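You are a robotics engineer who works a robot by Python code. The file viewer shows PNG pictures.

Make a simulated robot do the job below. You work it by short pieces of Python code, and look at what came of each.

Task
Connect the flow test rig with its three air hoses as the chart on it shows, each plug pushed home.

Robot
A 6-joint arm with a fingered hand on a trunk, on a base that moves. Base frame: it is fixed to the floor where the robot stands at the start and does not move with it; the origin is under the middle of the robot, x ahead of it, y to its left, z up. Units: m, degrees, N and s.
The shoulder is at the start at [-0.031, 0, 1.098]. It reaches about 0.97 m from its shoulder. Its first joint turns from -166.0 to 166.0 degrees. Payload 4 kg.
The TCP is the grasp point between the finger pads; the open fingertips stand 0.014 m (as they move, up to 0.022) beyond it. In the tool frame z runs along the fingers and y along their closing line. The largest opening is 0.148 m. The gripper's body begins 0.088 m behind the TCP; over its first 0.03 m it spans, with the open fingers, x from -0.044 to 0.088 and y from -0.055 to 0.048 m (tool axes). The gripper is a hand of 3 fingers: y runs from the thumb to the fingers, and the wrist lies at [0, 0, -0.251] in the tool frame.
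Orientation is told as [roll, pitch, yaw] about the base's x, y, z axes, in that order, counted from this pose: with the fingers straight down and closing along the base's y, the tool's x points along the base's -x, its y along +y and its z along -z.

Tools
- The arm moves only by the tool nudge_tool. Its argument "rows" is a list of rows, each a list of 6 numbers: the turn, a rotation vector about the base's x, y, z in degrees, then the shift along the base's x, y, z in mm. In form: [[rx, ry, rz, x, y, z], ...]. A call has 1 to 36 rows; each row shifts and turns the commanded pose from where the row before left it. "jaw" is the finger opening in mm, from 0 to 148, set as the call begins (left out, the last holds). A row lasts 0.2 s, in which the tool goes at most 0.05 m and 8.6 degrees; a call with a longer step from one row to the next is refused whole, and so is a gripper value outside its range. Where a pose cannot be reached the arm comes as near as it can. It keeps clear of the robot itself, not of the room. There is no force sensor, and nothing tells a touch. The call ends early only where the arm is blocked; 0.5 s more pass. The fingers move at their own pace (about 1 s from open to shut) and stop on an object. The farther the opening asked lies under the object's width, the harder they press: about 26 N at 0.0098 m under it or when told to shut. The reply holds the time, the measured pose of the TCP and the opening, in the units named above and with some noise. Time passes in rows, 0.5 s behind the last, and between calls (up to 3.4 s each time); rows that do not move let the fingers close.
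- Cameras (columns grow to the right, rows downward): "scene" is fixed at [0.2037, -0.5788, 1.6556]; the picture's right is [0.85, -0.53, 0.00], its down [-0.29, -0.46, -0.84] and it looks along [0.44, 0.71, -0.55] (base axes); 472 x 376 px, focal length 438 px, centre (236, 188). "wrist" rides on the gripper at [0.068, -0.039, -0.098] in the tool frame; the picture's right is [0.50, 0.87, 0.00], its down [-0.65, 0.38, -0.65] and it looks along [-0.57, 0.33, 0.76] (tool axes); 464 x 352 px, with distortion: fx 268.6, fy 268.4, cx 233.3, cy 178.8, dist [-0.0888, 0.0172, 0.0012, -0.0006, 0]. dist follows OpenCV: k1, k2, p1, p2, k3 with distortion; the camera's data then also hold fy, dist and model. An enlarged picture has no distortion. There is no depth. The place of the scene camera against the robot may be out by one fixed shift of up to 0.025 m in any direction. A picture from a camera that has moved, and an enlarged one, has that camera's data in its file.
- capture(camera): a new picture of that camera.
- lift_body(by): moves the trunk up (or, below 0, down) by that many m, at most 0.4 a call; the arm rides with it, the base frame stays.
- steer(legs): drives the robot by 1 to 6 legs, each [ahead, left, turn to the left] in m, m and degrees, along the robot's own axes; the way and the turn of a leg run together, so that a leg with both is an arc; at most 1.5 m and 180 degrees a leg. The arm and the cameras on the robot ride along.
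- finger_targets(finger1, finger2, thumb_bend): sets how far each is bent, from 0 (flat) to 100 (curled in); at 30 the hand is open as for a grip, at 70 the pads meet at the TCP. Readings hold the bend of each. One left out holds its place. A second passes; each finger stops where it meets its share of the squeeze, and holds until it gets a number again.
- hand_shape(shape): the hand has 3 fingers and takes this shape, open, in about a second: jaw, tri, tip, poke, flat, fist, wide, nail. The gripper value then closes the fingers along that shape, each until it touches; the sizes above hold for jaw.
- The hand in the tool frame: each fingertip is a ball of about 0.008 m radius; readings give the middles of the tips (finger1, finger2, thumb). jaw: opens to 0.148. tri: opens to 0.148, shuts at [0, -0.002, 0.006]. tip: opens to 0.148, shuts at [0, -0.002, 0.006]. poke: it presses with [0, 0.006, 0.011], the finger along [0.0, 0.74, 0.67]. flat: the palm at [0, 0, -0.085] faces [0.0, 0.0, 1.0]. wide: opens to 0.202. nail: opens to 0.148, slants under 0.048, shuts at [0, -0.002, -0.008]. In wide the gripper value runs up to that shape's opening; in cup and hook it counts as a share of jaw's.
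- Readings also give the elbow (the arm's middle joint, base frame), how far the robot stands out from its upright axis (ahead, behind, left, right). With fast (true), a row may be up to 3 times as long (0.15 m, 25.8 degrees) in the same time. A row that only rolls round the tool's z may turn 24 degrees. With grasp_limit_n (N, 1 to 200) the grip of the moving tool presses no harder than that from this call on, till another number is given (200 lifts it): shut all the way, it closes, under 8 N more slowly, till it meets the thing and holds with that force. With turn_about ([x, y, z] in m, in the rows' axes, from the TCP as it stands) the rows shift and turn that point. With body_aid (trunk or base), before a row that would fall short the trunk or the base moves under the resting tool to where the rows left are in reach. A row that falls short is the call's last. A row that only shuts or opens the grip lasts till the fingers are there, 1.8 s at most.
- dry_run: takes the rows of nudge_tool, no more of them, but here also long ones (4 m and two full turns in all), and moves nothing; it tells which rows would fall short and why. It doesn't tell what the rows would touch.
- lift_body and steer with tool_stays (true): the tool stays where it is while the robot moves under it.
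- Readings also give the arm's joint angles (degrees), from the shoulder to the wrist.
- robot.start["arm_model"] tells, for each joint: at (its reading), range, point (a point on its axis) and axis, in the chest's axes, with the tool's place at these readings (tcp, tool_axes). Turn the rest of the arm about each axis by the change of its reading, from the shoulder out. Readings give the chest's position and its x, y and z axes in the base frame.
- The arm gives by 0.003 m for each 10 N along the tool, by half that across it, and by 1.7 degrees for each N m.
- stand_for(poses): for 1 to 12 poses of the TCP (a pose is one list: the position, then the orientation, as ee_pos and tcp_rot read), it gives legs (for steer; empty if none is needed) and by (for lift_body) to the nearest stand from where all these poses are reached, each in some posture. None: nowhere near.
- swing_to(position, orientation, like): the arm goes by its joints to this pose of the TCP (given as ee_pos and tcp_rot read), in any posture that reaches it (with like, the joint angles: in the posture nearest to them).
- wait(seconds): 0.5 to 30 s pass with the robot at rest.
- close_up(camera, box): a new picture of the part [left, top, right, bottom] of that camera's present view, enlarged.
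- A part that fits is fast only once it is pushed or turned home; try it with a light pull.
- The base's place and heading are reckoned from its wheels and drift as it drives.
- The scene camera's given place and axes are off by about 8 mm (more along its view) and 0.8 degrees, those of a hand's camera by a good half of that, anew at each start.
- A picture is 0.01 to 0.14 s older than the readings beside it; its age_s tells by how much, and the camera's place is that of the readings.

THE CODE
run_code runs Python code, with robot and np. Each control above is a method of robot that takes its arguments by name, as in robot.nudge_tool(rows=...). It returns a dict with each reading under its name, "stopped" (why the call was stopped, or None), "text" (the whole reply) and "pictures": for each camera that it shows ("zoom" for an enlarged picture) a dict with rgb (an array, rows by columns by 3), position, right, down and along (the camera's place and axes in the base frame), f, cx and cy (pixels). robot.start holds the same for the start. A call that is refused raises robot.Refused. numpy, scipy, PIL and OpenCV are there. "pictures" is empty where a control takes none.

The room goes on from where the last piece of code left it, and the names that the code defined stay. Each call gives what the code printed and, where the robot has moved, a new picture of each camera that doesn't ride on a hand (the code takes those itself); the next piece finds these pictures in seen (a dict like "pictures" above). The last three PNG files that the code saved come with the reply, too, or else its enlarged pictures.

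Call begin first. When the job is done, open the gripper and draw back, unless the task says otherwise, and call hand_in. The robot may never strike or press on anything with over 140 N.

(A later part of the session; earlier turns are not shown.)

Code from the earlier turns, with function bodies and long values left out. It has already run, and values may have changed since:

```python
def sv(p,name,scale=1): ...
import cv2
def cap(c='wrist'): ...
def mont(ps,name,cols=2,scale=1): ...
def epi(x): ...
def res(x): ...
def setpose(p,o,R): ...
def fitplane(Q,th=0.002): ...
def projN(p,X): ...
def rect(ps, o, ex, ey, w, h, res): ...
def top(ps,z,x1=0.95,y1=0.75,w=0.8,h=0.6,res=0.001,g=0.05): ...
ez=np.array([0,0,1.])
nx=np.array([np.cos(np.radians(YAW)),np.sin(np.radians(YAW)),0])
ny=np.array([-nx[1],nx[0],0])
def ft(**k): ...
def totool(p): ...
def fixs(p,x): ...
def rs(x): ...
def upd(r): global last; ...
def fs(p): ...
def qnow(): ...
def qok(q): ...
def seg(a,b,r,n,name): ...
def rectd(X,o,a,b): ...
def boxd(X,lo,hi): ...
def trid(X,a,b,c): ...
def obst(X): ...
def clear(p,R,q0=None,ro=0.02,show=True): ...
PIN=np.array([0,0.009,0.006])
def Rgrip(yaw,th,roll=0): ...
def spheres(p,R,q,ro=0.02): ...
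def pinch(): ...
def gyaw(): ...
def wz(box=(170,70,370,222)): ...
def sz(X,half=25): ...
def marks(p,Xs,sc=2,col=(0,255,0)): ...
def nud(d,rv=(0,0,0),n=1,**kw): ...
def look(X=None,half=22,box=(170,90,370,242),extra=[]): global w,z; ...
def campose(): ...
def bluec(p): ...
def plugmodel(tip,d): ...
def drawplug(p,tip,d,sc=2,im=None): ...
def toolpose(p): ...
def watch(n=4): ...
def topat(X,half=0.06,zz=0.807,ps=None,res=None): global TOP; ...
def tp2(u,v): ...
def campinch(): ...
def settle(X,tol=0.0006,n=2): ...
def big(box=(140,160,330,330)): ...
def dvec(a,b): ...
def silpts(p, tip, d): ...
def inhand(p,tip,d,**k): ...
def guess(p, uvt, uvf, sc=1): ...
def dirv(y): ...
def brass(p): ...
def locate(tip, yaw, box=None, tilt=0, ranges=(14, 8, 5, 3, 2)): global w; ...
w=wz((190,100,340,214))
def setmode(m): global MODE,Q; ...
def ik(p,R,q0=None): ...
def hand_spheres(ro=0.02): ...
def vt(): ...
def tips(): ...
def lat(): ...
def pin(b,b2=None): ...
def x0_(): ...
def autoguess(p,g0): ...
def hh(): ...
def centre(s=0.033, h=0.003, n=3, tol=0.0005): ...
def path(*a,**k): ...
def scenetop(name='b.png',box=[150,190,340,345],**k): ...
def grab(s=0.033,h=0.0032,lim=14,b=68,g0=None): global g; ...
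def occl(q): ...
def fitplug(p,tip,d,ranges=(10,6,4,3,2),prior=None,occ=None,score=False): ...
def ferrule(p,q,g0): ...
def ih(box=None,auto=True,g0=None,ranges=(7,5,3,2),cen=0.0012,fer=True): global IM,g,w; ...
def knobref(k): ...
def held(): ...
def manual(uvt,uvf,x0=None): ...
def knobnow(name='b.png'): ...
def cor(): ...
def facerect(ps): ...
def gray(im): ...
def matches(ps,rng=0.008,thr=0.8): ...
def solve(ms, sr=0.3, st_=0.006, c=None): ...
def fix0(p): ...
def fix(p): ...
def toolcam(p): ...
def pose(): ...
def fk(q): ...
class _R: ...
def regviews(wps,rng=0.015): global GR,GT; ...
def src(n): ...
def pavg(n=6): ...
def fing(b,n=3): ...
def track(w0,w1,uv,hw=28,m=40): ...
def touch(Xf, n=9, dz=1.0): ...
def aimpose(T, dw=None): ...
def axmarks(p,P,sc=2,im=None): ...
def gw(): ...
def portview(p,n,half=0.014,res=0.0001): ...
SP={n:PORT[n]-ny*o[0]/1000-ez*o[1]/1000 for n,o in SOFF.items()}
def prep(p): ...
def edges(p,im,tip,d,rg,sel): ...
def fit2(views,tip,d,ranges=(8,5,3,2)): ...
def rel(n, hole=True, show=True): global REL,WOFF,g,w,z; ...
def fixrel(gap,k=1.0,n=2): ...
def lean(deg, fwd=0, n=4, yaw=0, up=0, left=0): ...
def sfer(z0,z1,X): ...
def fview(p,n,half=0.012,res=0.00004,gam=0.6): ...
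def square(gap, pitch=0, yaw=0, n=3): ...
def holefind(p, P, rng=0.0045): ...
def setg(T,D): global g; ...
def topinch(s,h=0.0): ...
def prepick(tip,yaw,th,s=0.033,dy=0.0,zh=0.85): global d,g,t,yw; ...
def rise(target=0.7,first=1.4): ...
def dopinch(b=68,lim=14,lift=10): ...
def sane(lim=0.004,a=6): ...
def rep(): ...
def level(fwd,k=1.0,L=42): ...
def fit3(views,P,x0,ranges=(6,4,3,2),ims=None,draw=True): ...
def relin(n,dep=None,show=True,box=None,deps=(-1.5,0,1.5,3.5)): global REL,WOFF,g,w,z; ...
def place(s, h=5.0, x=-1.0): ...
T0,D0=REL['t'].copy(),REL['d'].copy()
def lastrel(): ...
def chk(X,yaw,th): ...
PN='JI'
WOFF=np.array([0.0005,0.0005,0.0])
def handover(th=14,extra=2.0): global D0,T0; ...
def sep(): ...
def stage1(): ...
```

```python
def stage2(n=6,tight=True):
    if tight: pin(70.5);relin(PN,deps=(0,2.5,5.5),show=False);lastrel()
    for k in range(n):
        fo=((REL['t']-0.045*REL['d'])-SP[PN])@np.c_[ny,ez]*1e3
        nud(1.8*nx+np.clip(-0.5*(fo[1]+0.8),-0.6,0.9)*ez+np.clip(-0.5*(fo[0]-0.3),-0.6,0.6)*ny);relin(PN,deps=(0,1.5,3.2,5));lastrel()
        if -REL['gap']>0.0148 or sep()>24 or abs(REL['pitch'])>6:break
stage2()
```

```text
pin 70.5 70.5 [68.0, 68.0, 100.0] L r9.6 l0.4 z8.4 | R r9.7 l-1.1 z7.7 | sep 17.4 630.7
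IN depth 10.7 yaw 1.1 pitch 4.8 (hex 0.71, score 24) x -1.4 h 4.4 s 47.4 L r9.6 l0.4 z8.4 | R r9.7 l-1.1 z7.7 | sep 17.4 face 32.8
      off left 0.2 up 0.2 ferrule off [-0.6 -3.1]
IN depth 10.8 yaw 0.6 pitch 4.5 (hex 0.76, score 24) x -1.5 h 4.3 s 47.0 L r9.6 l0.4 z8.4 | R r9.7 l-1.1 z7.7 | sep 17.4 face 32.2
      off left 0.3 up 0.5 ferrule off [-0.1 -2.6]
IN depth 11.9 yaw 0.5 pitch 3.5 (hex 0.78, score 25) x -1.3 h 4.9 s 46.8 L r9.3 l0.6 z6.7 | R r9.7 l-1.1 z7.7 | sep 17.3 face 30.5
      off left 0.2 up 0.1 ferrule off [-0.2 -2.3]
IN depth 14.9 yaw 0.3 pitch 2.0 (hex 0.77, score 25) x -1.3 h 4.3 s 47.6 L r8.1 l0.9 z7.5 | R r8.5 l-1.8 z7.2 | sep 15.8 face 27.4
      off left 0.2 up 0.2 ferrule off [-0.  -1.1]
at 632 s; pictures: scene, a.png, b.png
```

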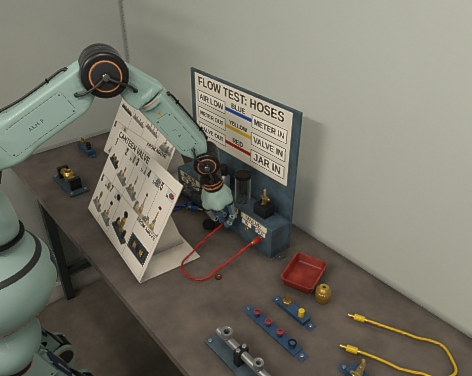

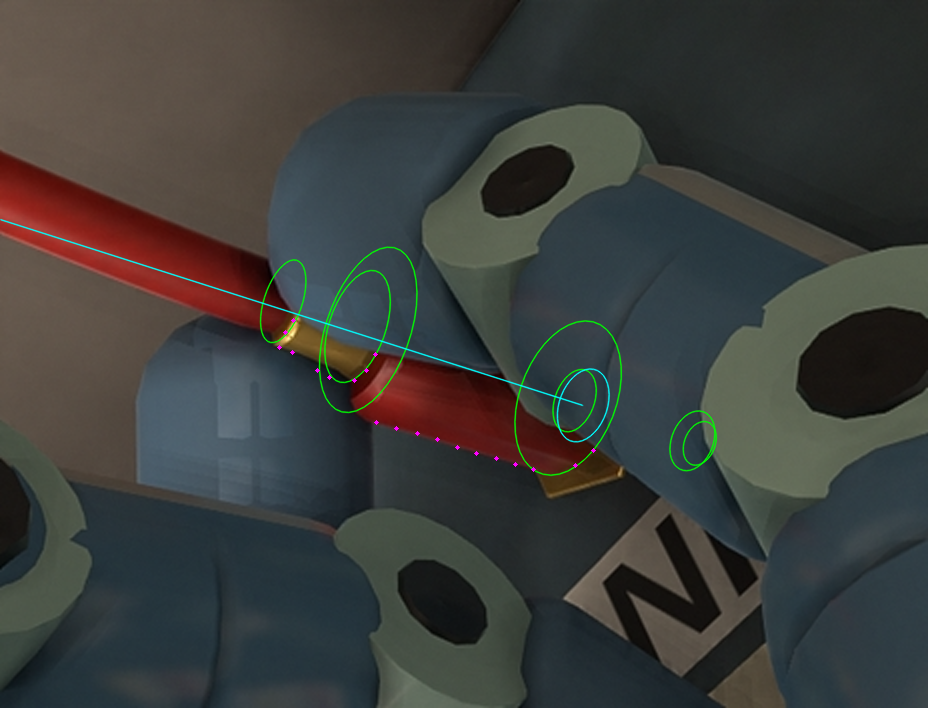

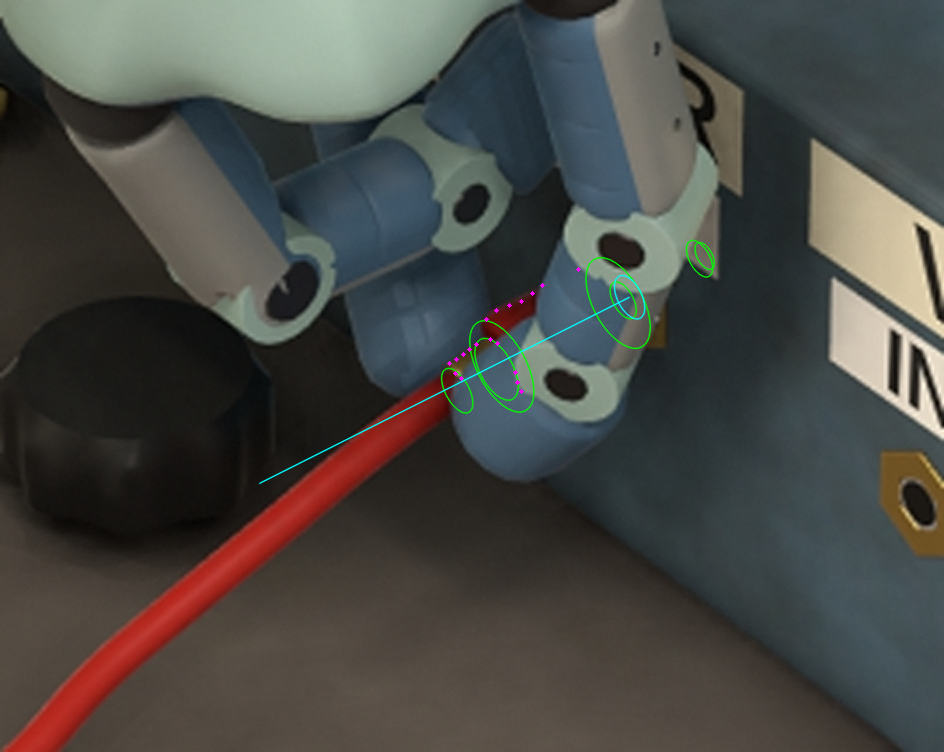

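```python
def stage3():
    nud(2.5*nx,n=2);relin(PN,deps=(0,1),show=False)
    nud(-6.5*nx,n=3);relin(PN,deps=(-2,-1,0),show=False)
    nud(1.5*nx,grasp_limit_n=14);fing(60);relin(PN,15.5,deps=(-3,0))
stage3()
```

```text
IN depth 16.2 yaw 0.2 pitch 2.6 (hex 0.80, score 21) x -1.6 h 5.1 s 48.1 L r8.1 l0.9 z7.5 | R r8.5 l-1.8 z7.2 | sep 15.8 face 26.6
IN depth 16.3 yaw 0.1 pitch 2.1 (hex 0.77, score 22) x -1.9 h 5.4 s 48.5 L r10.3 l-1.4 z7.5 | R r10.3 l0.5 z7.5 | sep 16.9 face 29.8
pin 60 60 [60.0, 60.0, 100.0] L r25.1 l0.4 z5.6 | R r25.8 l0.2 z6.0 | sep 44.1 635.7
IN depth 15.4 yaw 0.4 pitch 0.3 (hex 1.93, score 49) x -1.0 h 6.9 s 39.5 L r25.1 l0.4 z5.6 | R r25.8 l0.2 z6.0 | sep 44.1 face 27.6
at 636 s; pictures: scene, a.png, b.png
```

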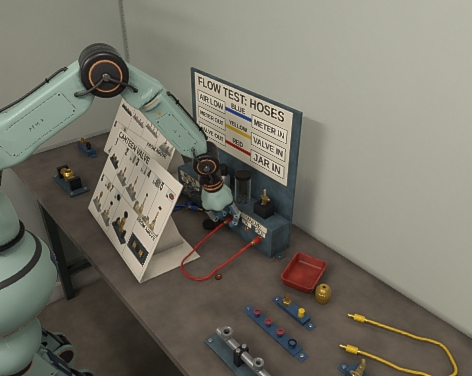

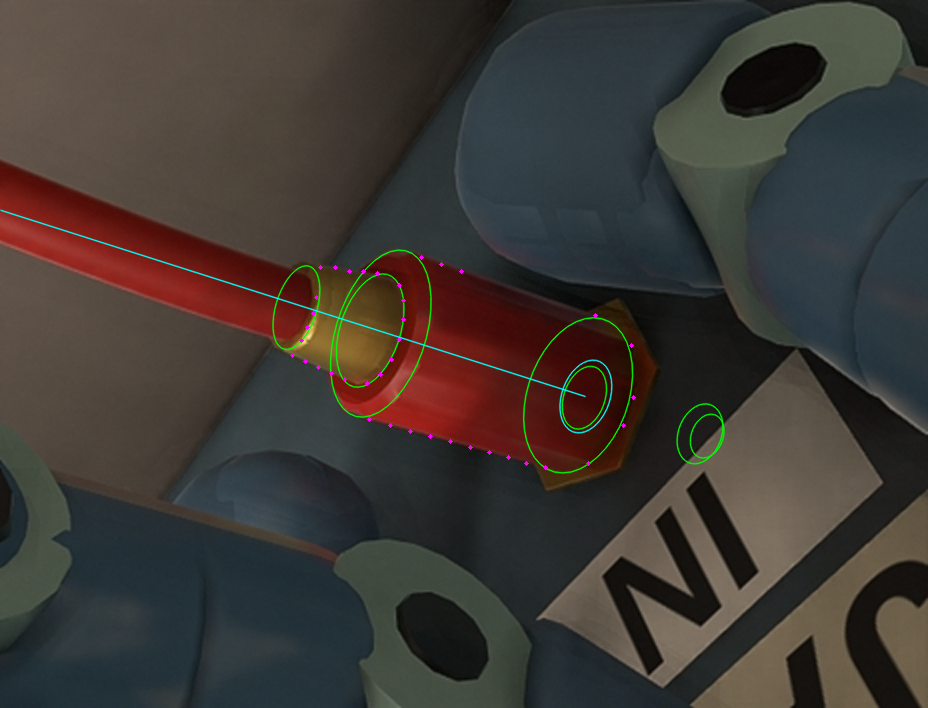

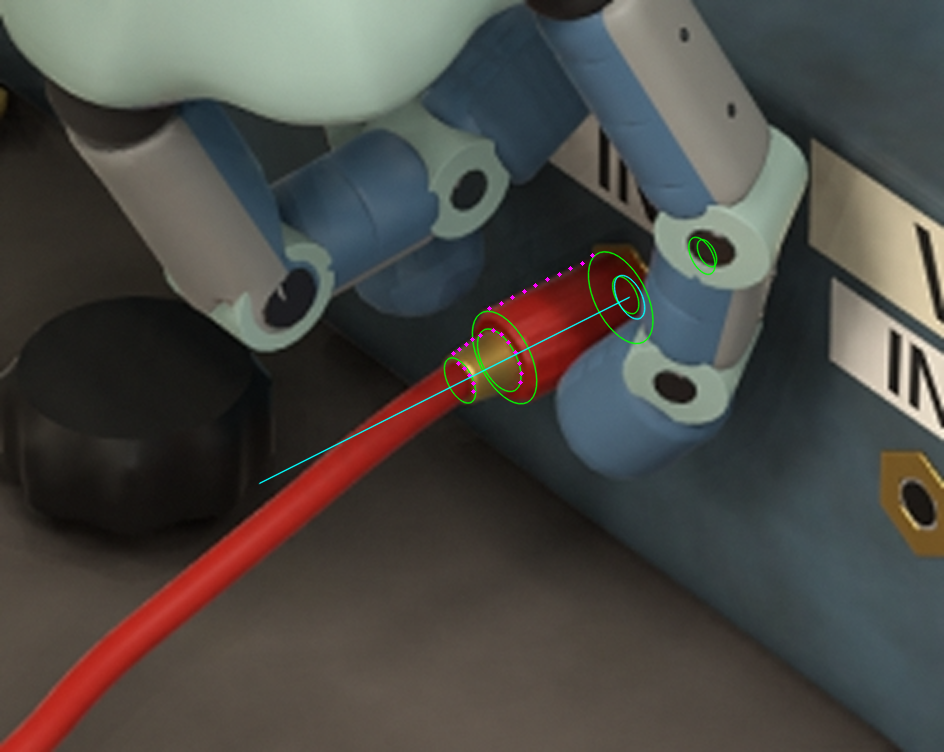

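```python
nud(-10*nx+30*ez,n=3)
path([([0.735,0.37,0.92],Rgrip(9,8)),([0.712,0.47,0.92],Rgrip(9,8))])
f1=fix(cap());z1=wz((60,0,330,205))
path([([0.705,0.52,0.90],Rgrip(9,8))])
f2=fix(cap());z2=wz((60,0,330,205))
sv(f1,'a.png',2);sv(f2,'b.png',2)
sv({'rgb':top([f1,f2,z1,z2],0.805,x1=0.80,y1=0.70,w=0.32,h=0.30,res=0.00035,g=0.02)},'c.png')
```

```text
rows 6 q end [  9.  36. 102.   4.  30. -11.]  {'card': (28, 'cam'), 'rigbox': (29, 'finger')}
pinch [0.7114 0.4701 0.9187] yaw 9.0 j [8.4, 35.6, 0.0, 101.7, 3.6, 30.0, -10.5] t 638.4
rows 2 q end [  3.  38. 102.   1.  27.  -3.]  {'card': (31, 'cam'), 'rigbox': (39, 'finger')}
pinch [0.7054 0.5198 0.9005] yaw 9.0 j [2.8, 37.3, 0.0, 102.4, 1.3, 27.4, -3.0] t 639.2
at 639 s; pictures: scene, a.png, b.png, c.png
```

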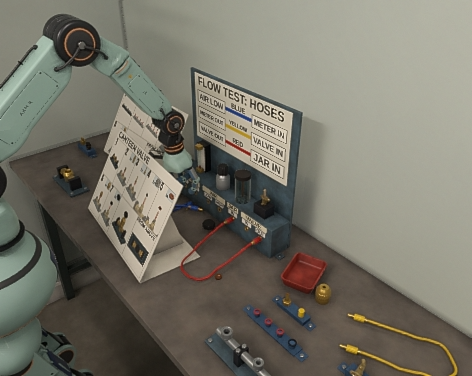

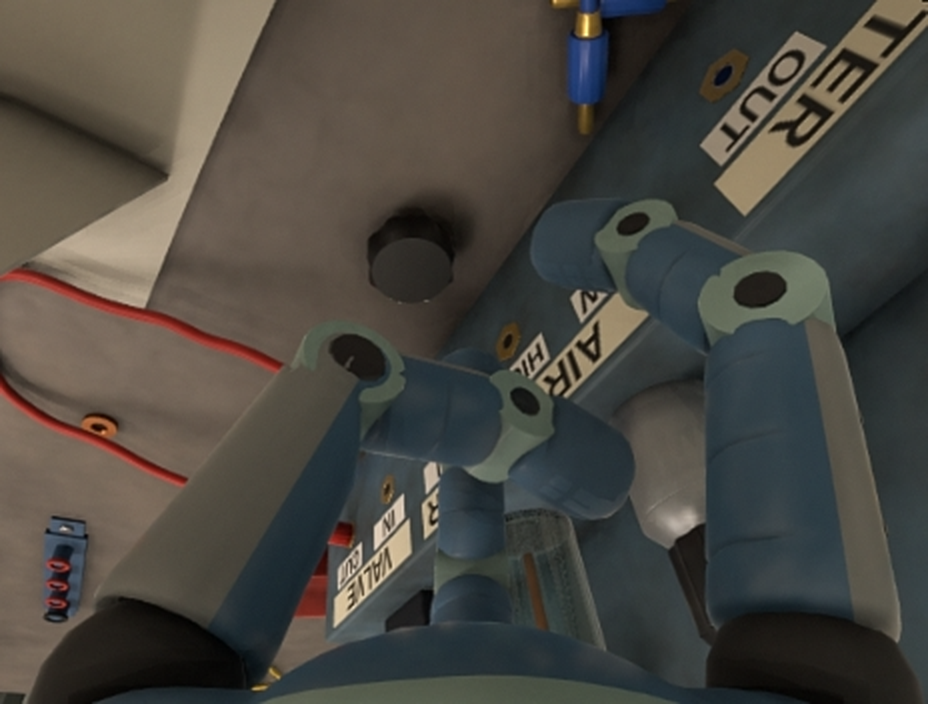

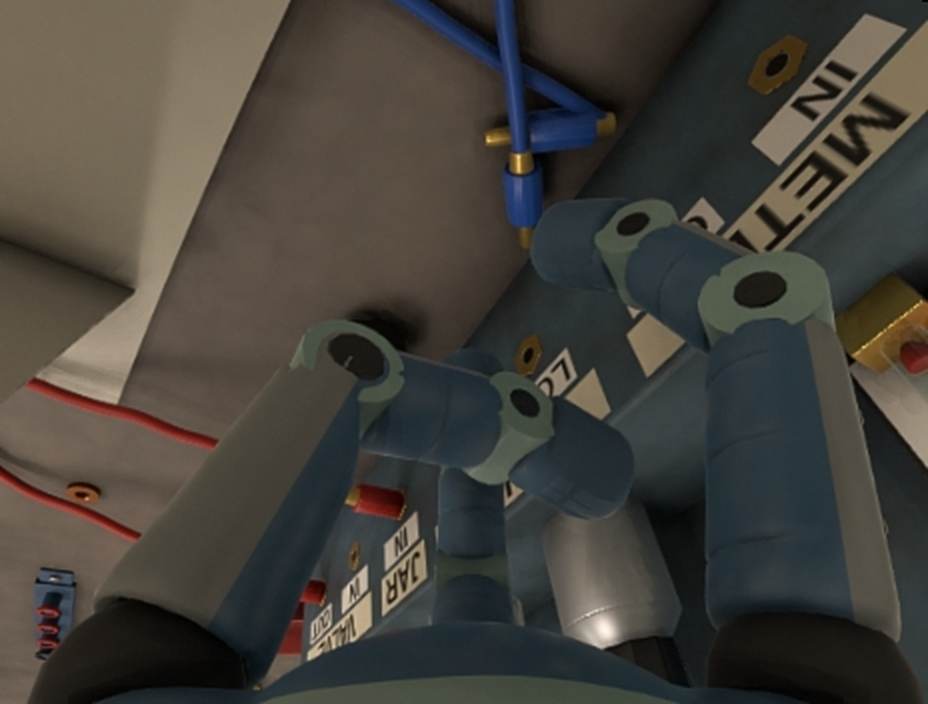

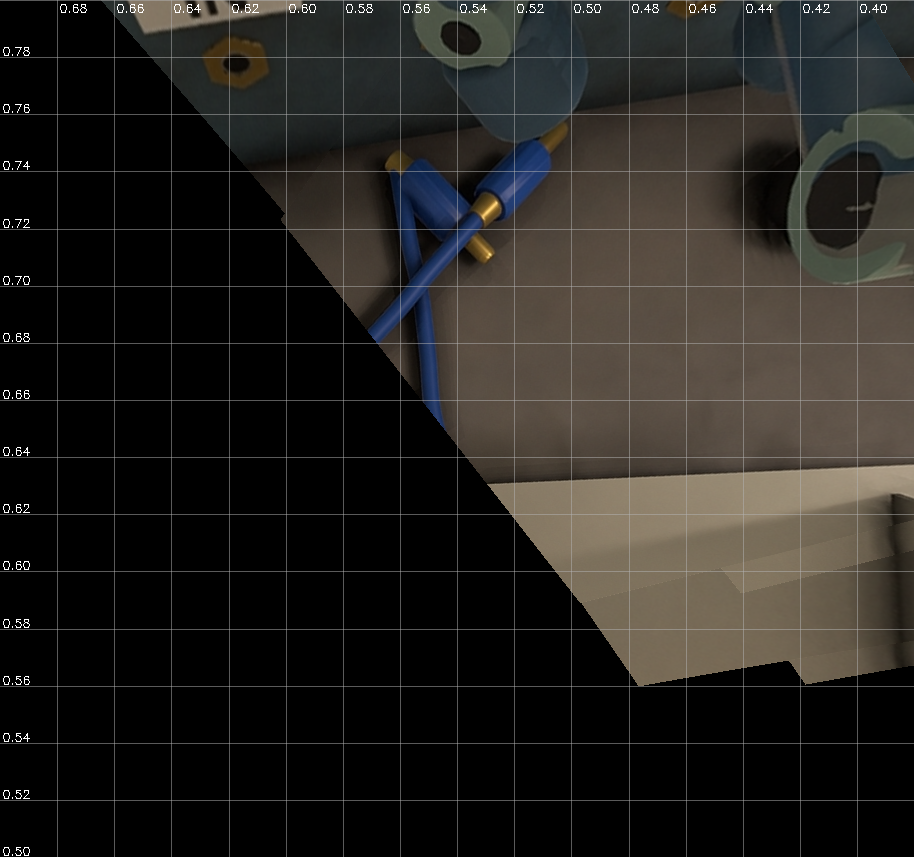

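```python
for X in ([0.668,0.587,0.81],[0.645,0.61,0.815],[0.65,0.60,0.85]):
    for yw_,th in ((-44,0),(-44,4),(-20,0),(0,0)): chk(X,yw_,th)
```

```text
(array([0.668, 0.587, 0.81 ]), -44, 0) q [-6. 49. 97. -1. 29. 60.] ok {'card': (23, 'fore'), 'rib': (30, 'thumb'), 'card2': (25, 'cam'), 'rigbox': (26, 'finger'), 'shelf': (44, 'finger'), 'table': (3, 'tip')}
(array([0.668, 0.587, 0.81 ]), -44, 4) q [-7. 49. 99. -9. 26. 70.] ok {'card': (10, 'wrist'), 'rib': (25, 'thumb'), 'card2': (27, 'cam'), 'rigbox': (28, 'finger'), 'shelf': (46, 'finger'), 'table': (3, 'tip')}
(array([0.668, 0.587, 0.81 ]), -20, 0) q [-5. 49. 97. -1. 29. 36.] ok {'card': (22, 'fore'), 'rib': (31, 'thumb'), 'card2': (45, 'finger'), 'rigbox': (35, 'finger'), 'shelf': (57, 'finger'), 'table': (3, 'tip')}
(array([0.668, 0.587, 0.81 ]), 0, 0) q [-5. 49. 98. -1. 28. 16.] ok {'card': (22, 'fore'), 'rib': (16, 'cam'), 'card2': (39, 'finger'), 'rigbox': (48, 'finger'), 'table': (3, 'tip')}
(array([0.645, 0.61 , 0.815]), -44, 0) q [ -9.  48. 100.  -1.  27.  64.] ok {'card': (4, 'wrist'), 'rib': (5, 'thumb'), 'card2': (40, 'finger'), 'rigbox': (45, 'finger'), 'table': (7, 'tip')}
(array([0.645, 0.61 , 0.815]), -44, 4) q [-11.  47. 102. -11.  25.  74.] ok {'card': (-13, 'wrist'), 'rib': (2, 'thumb'), 'card2': (39, 'finger'), 'rigbox': (47, 'finger'), 'table': (8, 'tip')}
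(array([0.645, 0.61 , 0.815]), -20, 0) q [ -9.  47. 101.  -1.  27.  40.] ok {'card': (2, 'wrist'), 'rib': (0, 'thumb'), 'card2': (30, 'finger'), 'rigbox': (55, 'finger'), 'table': (7, 'tip')}
(array([0.645, 0.61 , 0.815]), 0, 0) q [ -8.  47. 101.  -1.  27.  19.] ok {'card': (1, 'wrist'), 'rib': (9, 'palm'), 'card2': (33, 'finger'), 'table': (7, 'tip')}
(array([0.65, 0.6 , 0.85]), -44, 0) q [ -8.  43. 101.  -1.  31.  63.] ok {'card': (19, 'neck'), 'rib': (18, 'thumb'), 'card2': (56, 'finger'), 'rigbox': (42, 'finger'), 'table': (42, 'tip')}
(array([0.65, 0.6 , 0.85]), -44, 4) q [ -9.  43. 103.  -9.  28.  71.] ok {'card': (9, 'neck'), 'rib': (15, 'thumb'), 'card2': (55, 'finger'), 'rigbox': (44, 'finger'), 'table': (43, 'tip')}
(array([0.65, 0.6 , 0.85]), -20, 0) q [ -7.  43. 102.  -1.  30.  38.] ok {'card': (17, 'neck'), 'rib': (16, 'thumb'), 'card2': (48, 'finger'), 'rigbox': (51, 'finger'), 'table': (42, 'tip')}
(array([0.65, 0.6 , 0.85]), 0, 0) q [ -7.  43. 102.  -1.  30.  18.] ok {'card': (16, 'neck'), 'rib': (21, 'cam'), 'card2': (50, 'finger'), 'table': (42, 'tip')}
at 639 s; pictures: none, as the robot has not moved
```

```python
fing(63)
path([([0.69,0.56,0.90],Rgrip(0,2)),([0.675,0.59,0.89],Rgrip(0,0))])
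fa=fix(cap());za=wz((100,0,330,175))
path([([0.672,0.585,0.86],Rgrip(-44,0))])
fb=fix(cap());zb=wz((100,0,330,175))
sv(fa,'a.png',2);sv(fb,'b.png',2)
mont([top([fa,za],0.805,x1=0.78,y1=0.70,w=0.22,h=0.24,res=0.00035,g=0.02),top([fb,zb],0.805,x1=0.78,y1=0.70,w=0.22,h=0.24,res=0.00035,g=0.02)],'c.png')
```

```text
pin 63 63 [63.0, 63.0, 100.0] L r21.9 l-1.1 z6.3 | R r20.9 l-0.8 z5.9 | sep 37.0 640.0
rows 4 q end [-5. 40. 98. -1. 37. 16.]  {'card': (35, 'cam'), 'rib': (37, 'cam')}
pinch [0.6756 0.5901 0.8908] yaw -0.1 j [-5.4, 40.0, 0.0, 98.0, -0.6, 36.7, 15.8] t 641.3
rows 8 q end [-5. 44. 97. -1. 34. 60.]  {'card': (40, 'neck'), 'rigbox': (23, 'finger')}
pinch [0.6707 0.5857 0.861 ] yaw -43.8 j [-5.6, 43.5, 0.0, 97.4, -0.6, 34.2, 59.9] t 643.3
at 643 s; pictures: scene, a.png, b.png, c.png
```

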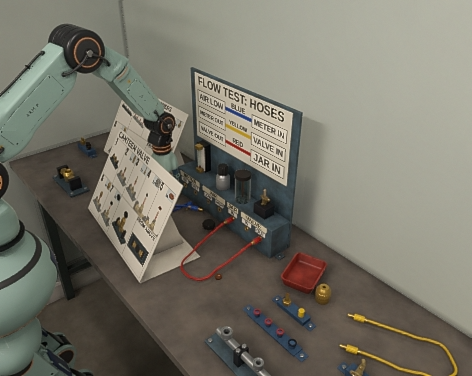

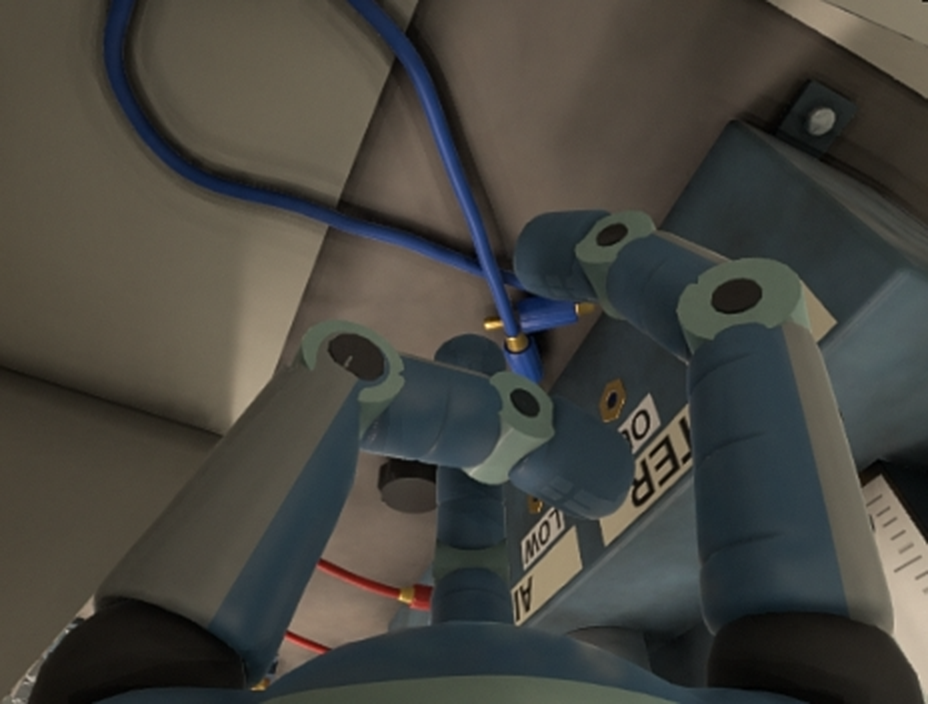

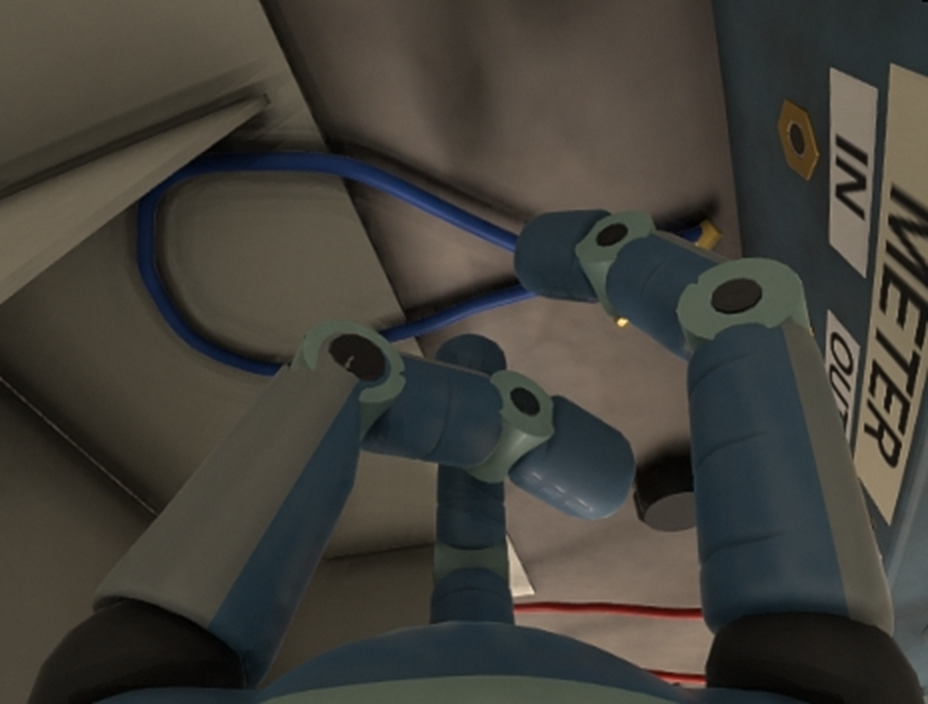

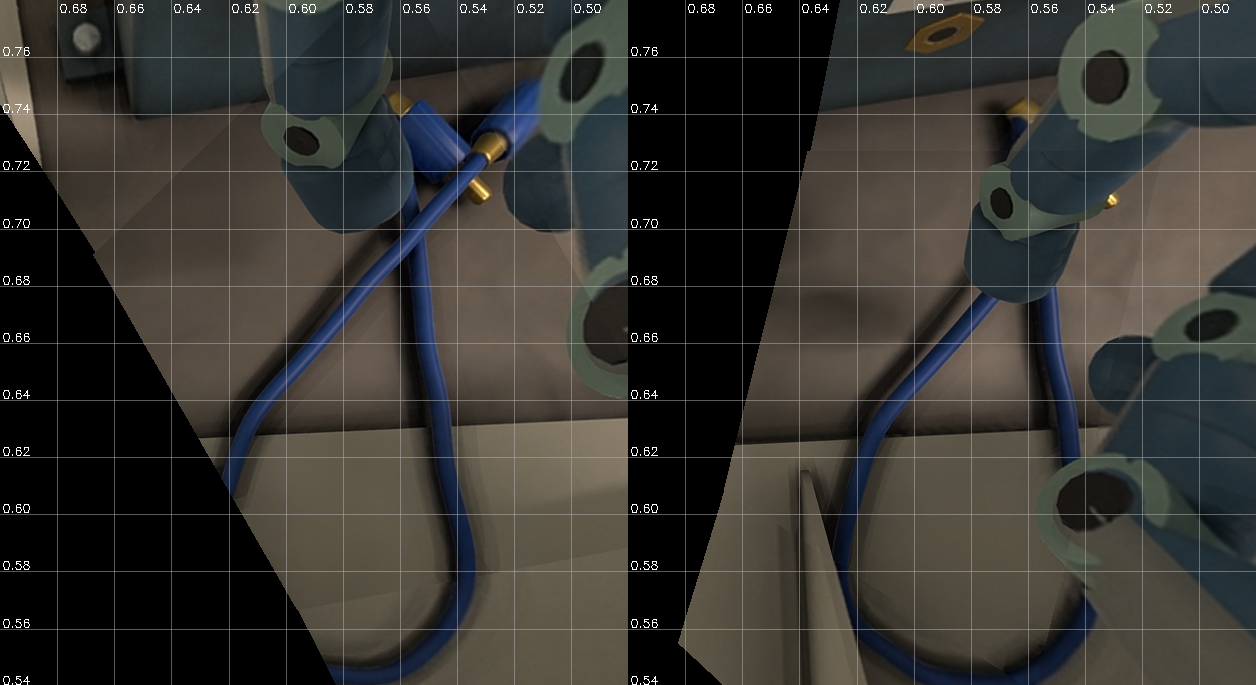

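```python
pin(65.3)
path([([0.679,0.576,0.83],Rgrip(-44,0)),([0.679,0.576,0.818],Rgrip(-44,0))],step=0.01)
print(campinch())
def hoseview(name='a.png',zz=0.809,half=0.05):
    global w
    w=wz((150,70,360,229));p,R=toolpose(w);X=p+R@PIN;a=R@np.array([0,1.,0]);a[2]=0;a/=np.linalg.norm(a)
    im=marks(w,[])
    for z_,col in((zz,(0,255,255)),(X[2],(255,255,0))):
        u,v=projN(w,np.array([[X[0],X[1],z_]+k*a for k in(-0.04,0.04)]));cv2.polylines(im,[np.round(np.c_[u,v]*32).astype('int32')],False,col,1,cv2.LINE_AA,4)
    sv({'rgb':im},name)
hoseview();sv(cor(),'b.png',2)
```

```text
pin 65.3 65.3 [65.0, 65.0, 100.0] L r17.1 l-0.4 z5.8 | R r17.3 l0.5 z5.2 | sep 29.3 644.1
rows 6 q end [-4. 49. 95. -1. 31. 59.]  {'card': (34, 'fore'), 'card2': (23, 'cam'), 'rigbox': (17, 'finger'), 'shelf': (35, 'finger'), 'table': (10, 'tip')}
pinch [0.6798 0.576  0.8165] yaw -44.2 j [-4.4, 49.2, 0.0, 95.1, -1.2, 30.7, 59.6] t 645.7
[0.6801 0.5751 0.8164]
at 646 s; pictures: scene, a.png, b.png
```

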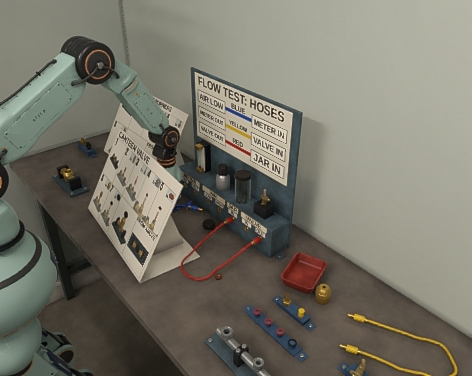

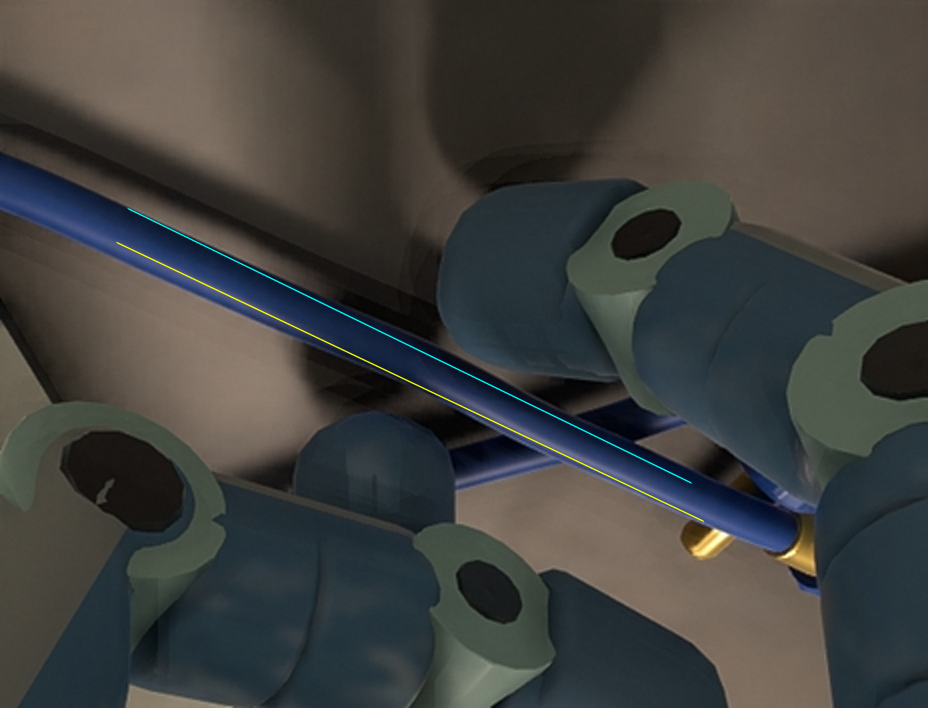

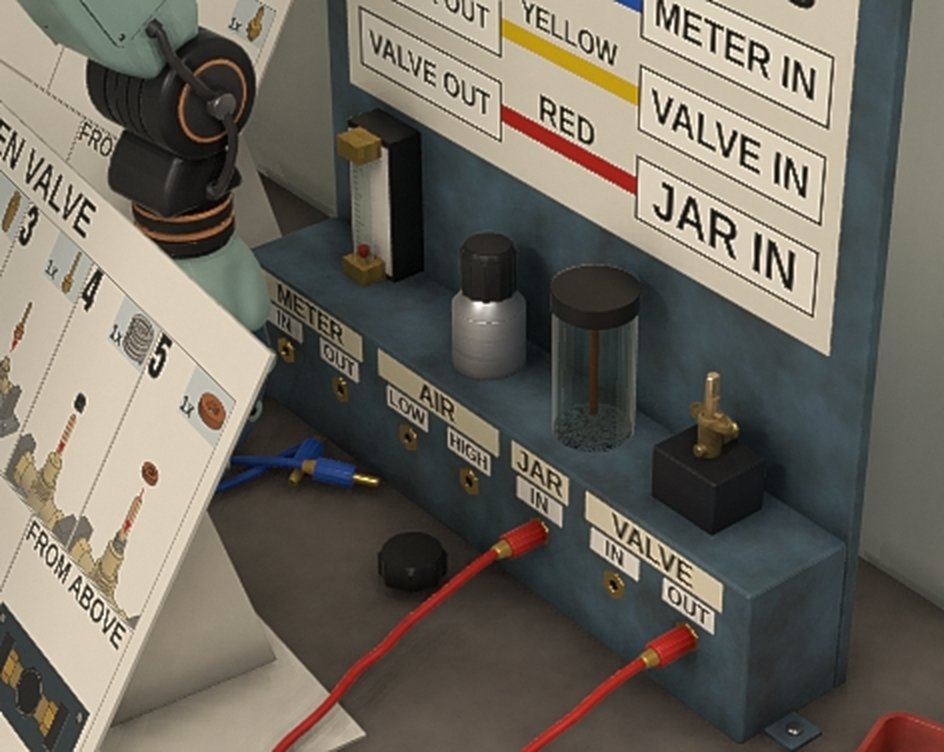

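```python
nud([0,0,-3],grasp_limit_n=14);pin(67.5);pin(69.5);watch(1);hoseview('a.png')
nud([0,0,14],n=3);watch(1);hoseview('c.png');sv(cor(),'b.png',2)
```

```text
pin 67.5 67.5 [67.0, 67.0, 100.0] L r14.3 l-0.3 z5.7 | R r14.3 l0.1 z5.8 | sep 24.5 647.2
pin 69.5 69.5 [68.0, 68.0, 100.0] L r10.1 l0.5 z5.7 | R r10.7 l-1.1 z6.1 | sep 18.8 648.5
   649.0 L r10.1 l0.5 z5.7 | R r10.7 l-1.1 z6.1 | sep 18.8 [68.0, 68.0, 100.0]
   650.6 L r10.1 l0.5 z5.7 | R r10.7 l-1.1 z6.1 | sep 18.8 [68.0, 68.0, 100.0]
at 651 s; pictures: scene, a.png, c.png, b.png
```

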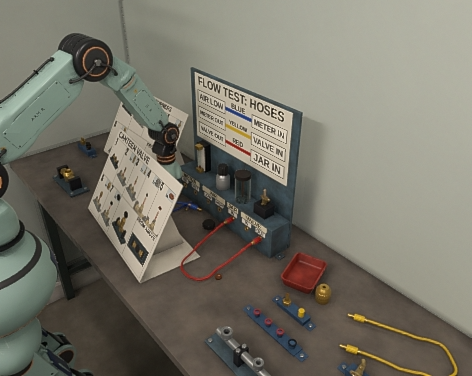

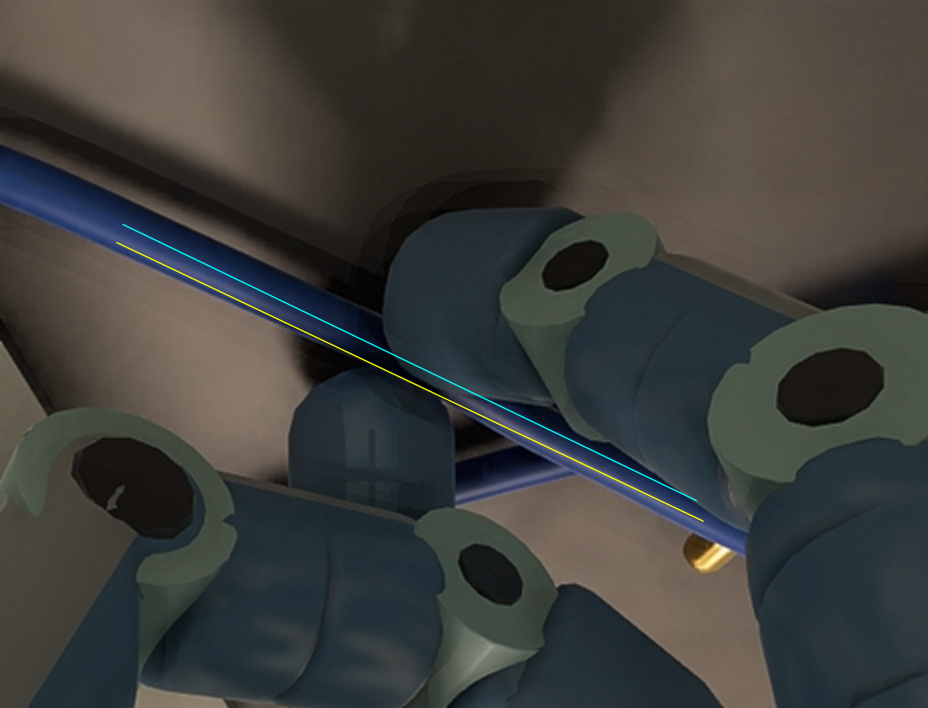

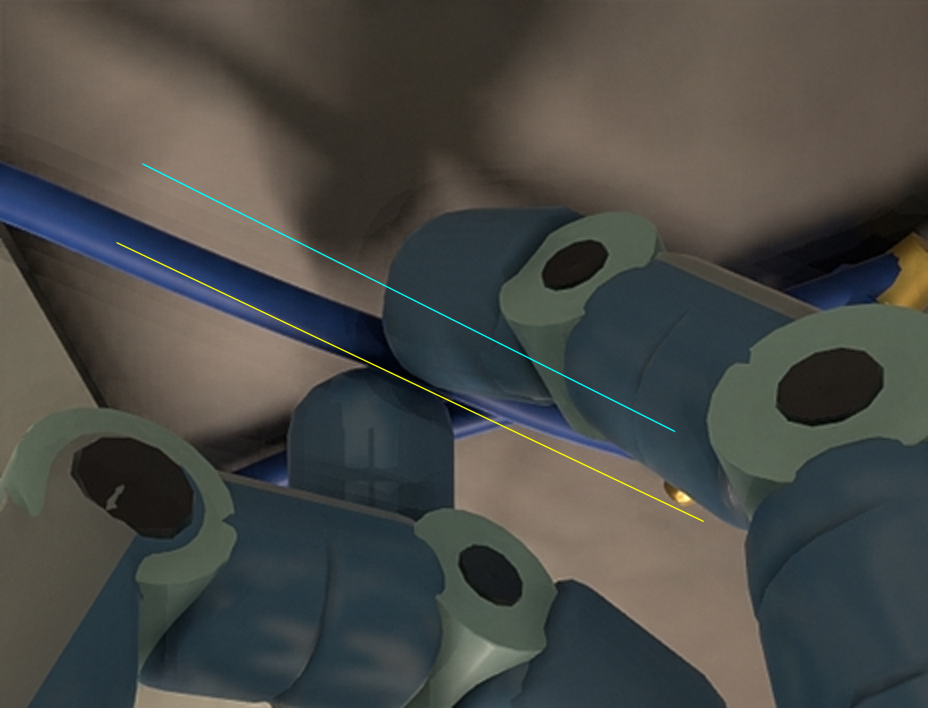

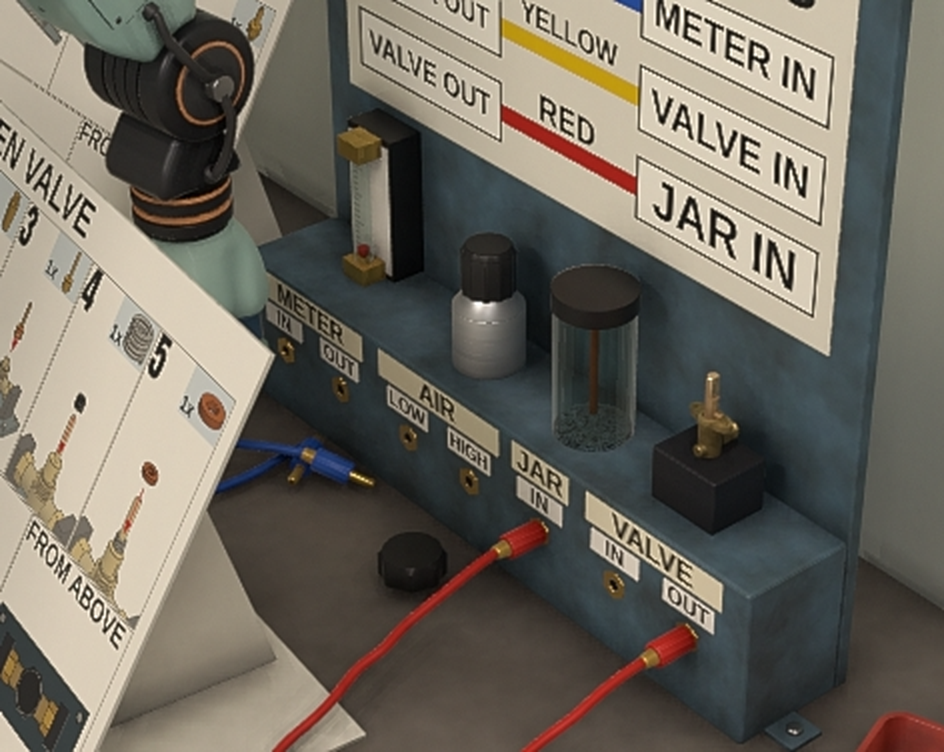

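```python
path([([0.672,0.583,0.862],Rgrip(-44,0)),([0.665,0.598,0.885],Rgrip(-25,0))],step=0.008,astep=3);watch(1)
sv(fix(cap()),'a.png',2);sv(cor(),'b.png',2)
```

```text
rows 12 q end [-7. 40. 99. -1. 36. 42.]  {'card': (32, 'neck'), 'rib': (37, 'thumb'), 'card2': (30, 'cam'), 'rigbox': (18, 'finger'), 'shelf': (36, 'finger'), 'table': (26, 'tip')}
pinch [0.6652 0.5986 0.887 ] yaw -25.1 j [-6.9, 40.0, 0.0, 99.0, -0.4, 36.3, 42.3] t 653.5
   654.0 L r10.1 l0.5 z5.7 | R r10.3 l-0.1 z5.5 | sep 18.0 [69.0, 69.0, 100.0]
at 654 s; pictures: scene, a.png, b.png
```

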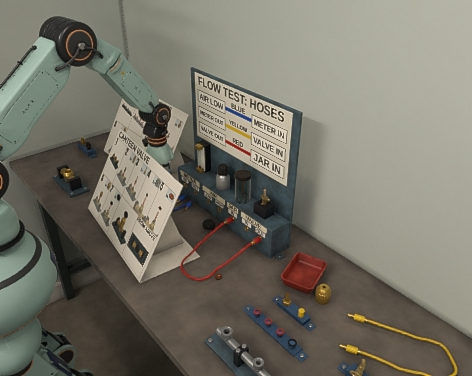

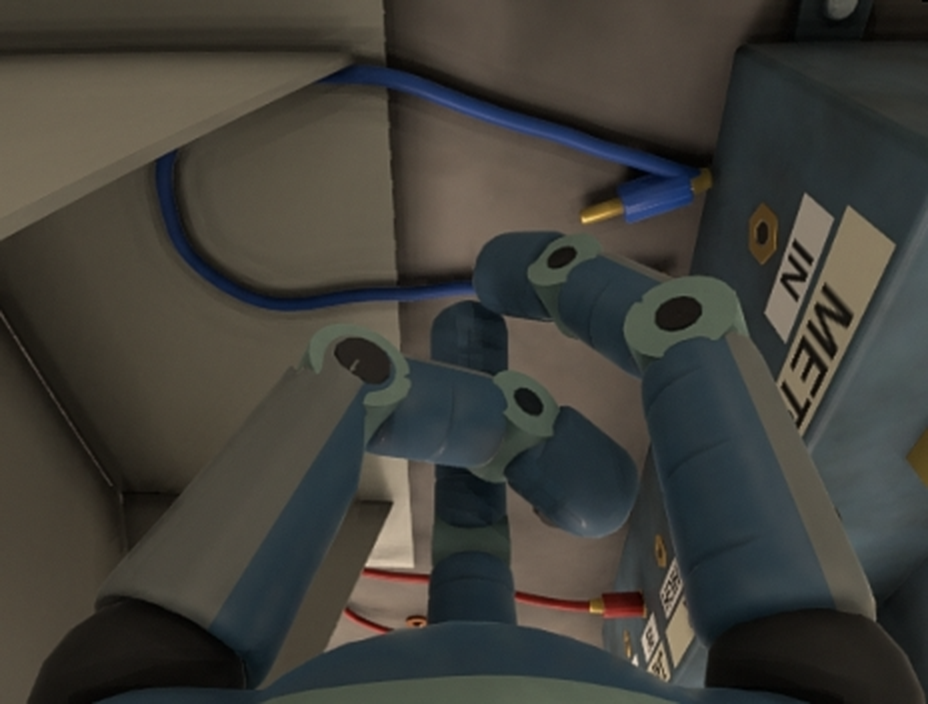

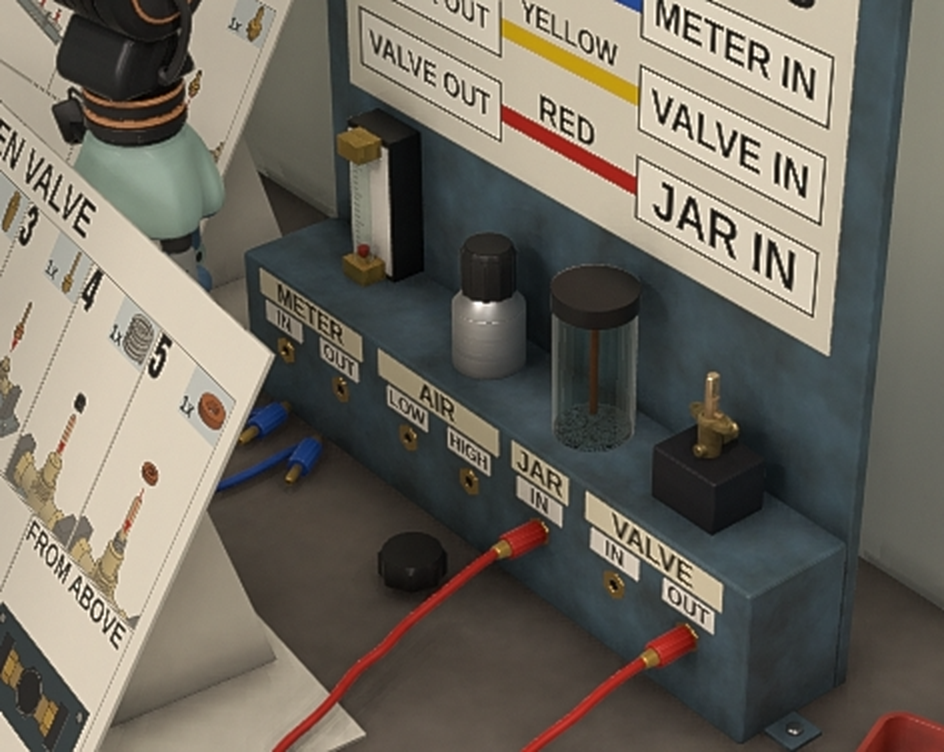

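```python
fing(60)
fa=fix(cap());za=wz((180,10,400,177))
path([([0.69,0.54,0.885],Rgrip(-10,0))])
fb=fix(cap());zb=wz((180,0,400,167))
sv(fb,'a.png',2)
mont([top([fa,za],0.806,x1=0.78,y1=0.68,w=0.22,h=0.26,res=0.00035,g=0.02),top([fb,zb],0.806,x1=0.78,y1=0.68,w=0.22,h=0.26,res=0.00035,g=0.02)],'c.png')
```

```text
pin 60 60 [61.0, 61.0, 100.0] L r25.4 l0.2 z6.6 | R r25.9 l0.2 z5.4 | sep 44.4 655.2
rows 3 q end [ 0. 41. 97.  0. 37. 20.]  {'rigbox': (34, 'finger')}
pinch [0.6905 0.54   0.8854] yaw -9.9 j [0.2, 41.2, 0.0, 96.8, 0.7, 37.2, 19.1] t 656.2
at 656 s; pictures: scene, a.png, c.png
```

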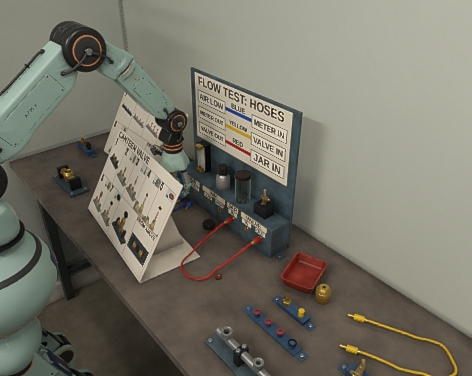

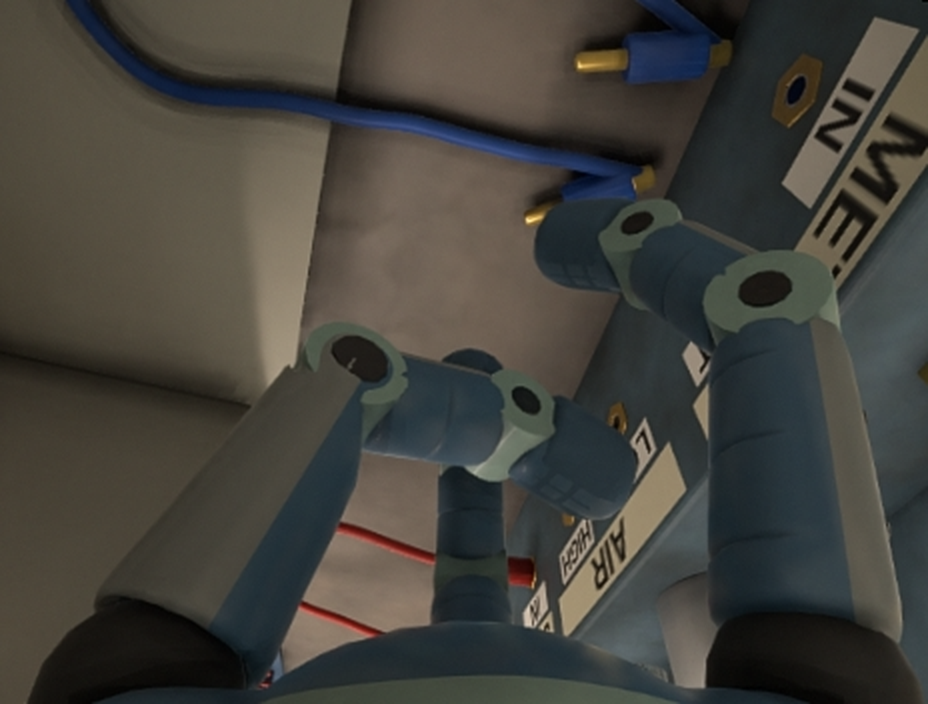

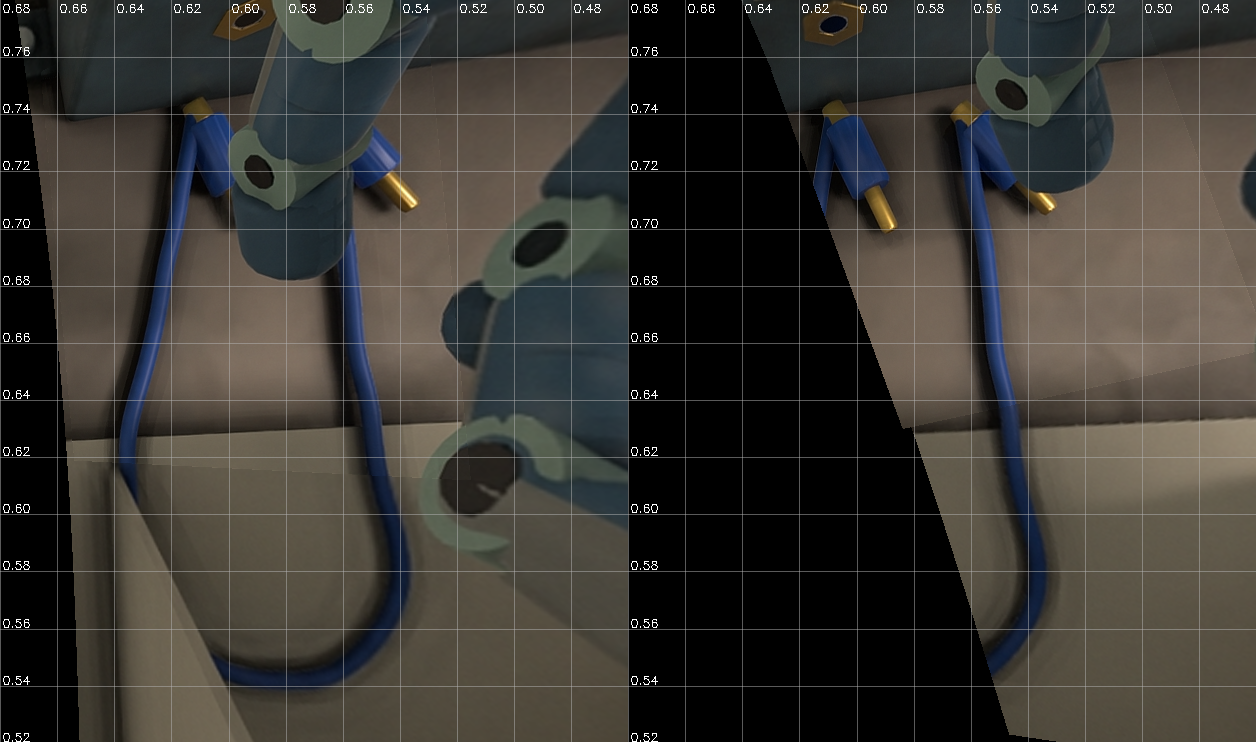

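```python
fing(65.3)
path([([0.696,0.557,0.84],Rgrip(8,0)),([0.696,0.557,0.818],Rgrip(8,0))],step=0.015)
hoseview('a.png',0.806)
settle([0.696,0.557,0.8105]);hoseview('b.png',0.806)
```

```text
pin 65.3 65.3 [65.0, 65.0, 100.0] L r17.2 l0.4 z6.0 | R r17.4 l0.1 z6.1 | sep 30.1 657.1
rows 6 q end [-1. 50. 93. -0. 32.  3.]  {'rib': (21, 'cam'), 'rigbox': (28, 'finger'), 'table': (10, 'tip')}
pinch [0.6957 0.5568 0.8167] yaw 8.0 j [-1.2, 49.8, 0.0, 93.4, 0.4, 31.7, 2.7] t 658.7
at [0.6962 0.556  0.8106] [0.6955 0.5579 0.8103]
at 659 s; pictures: scene, a.png, b.png
```

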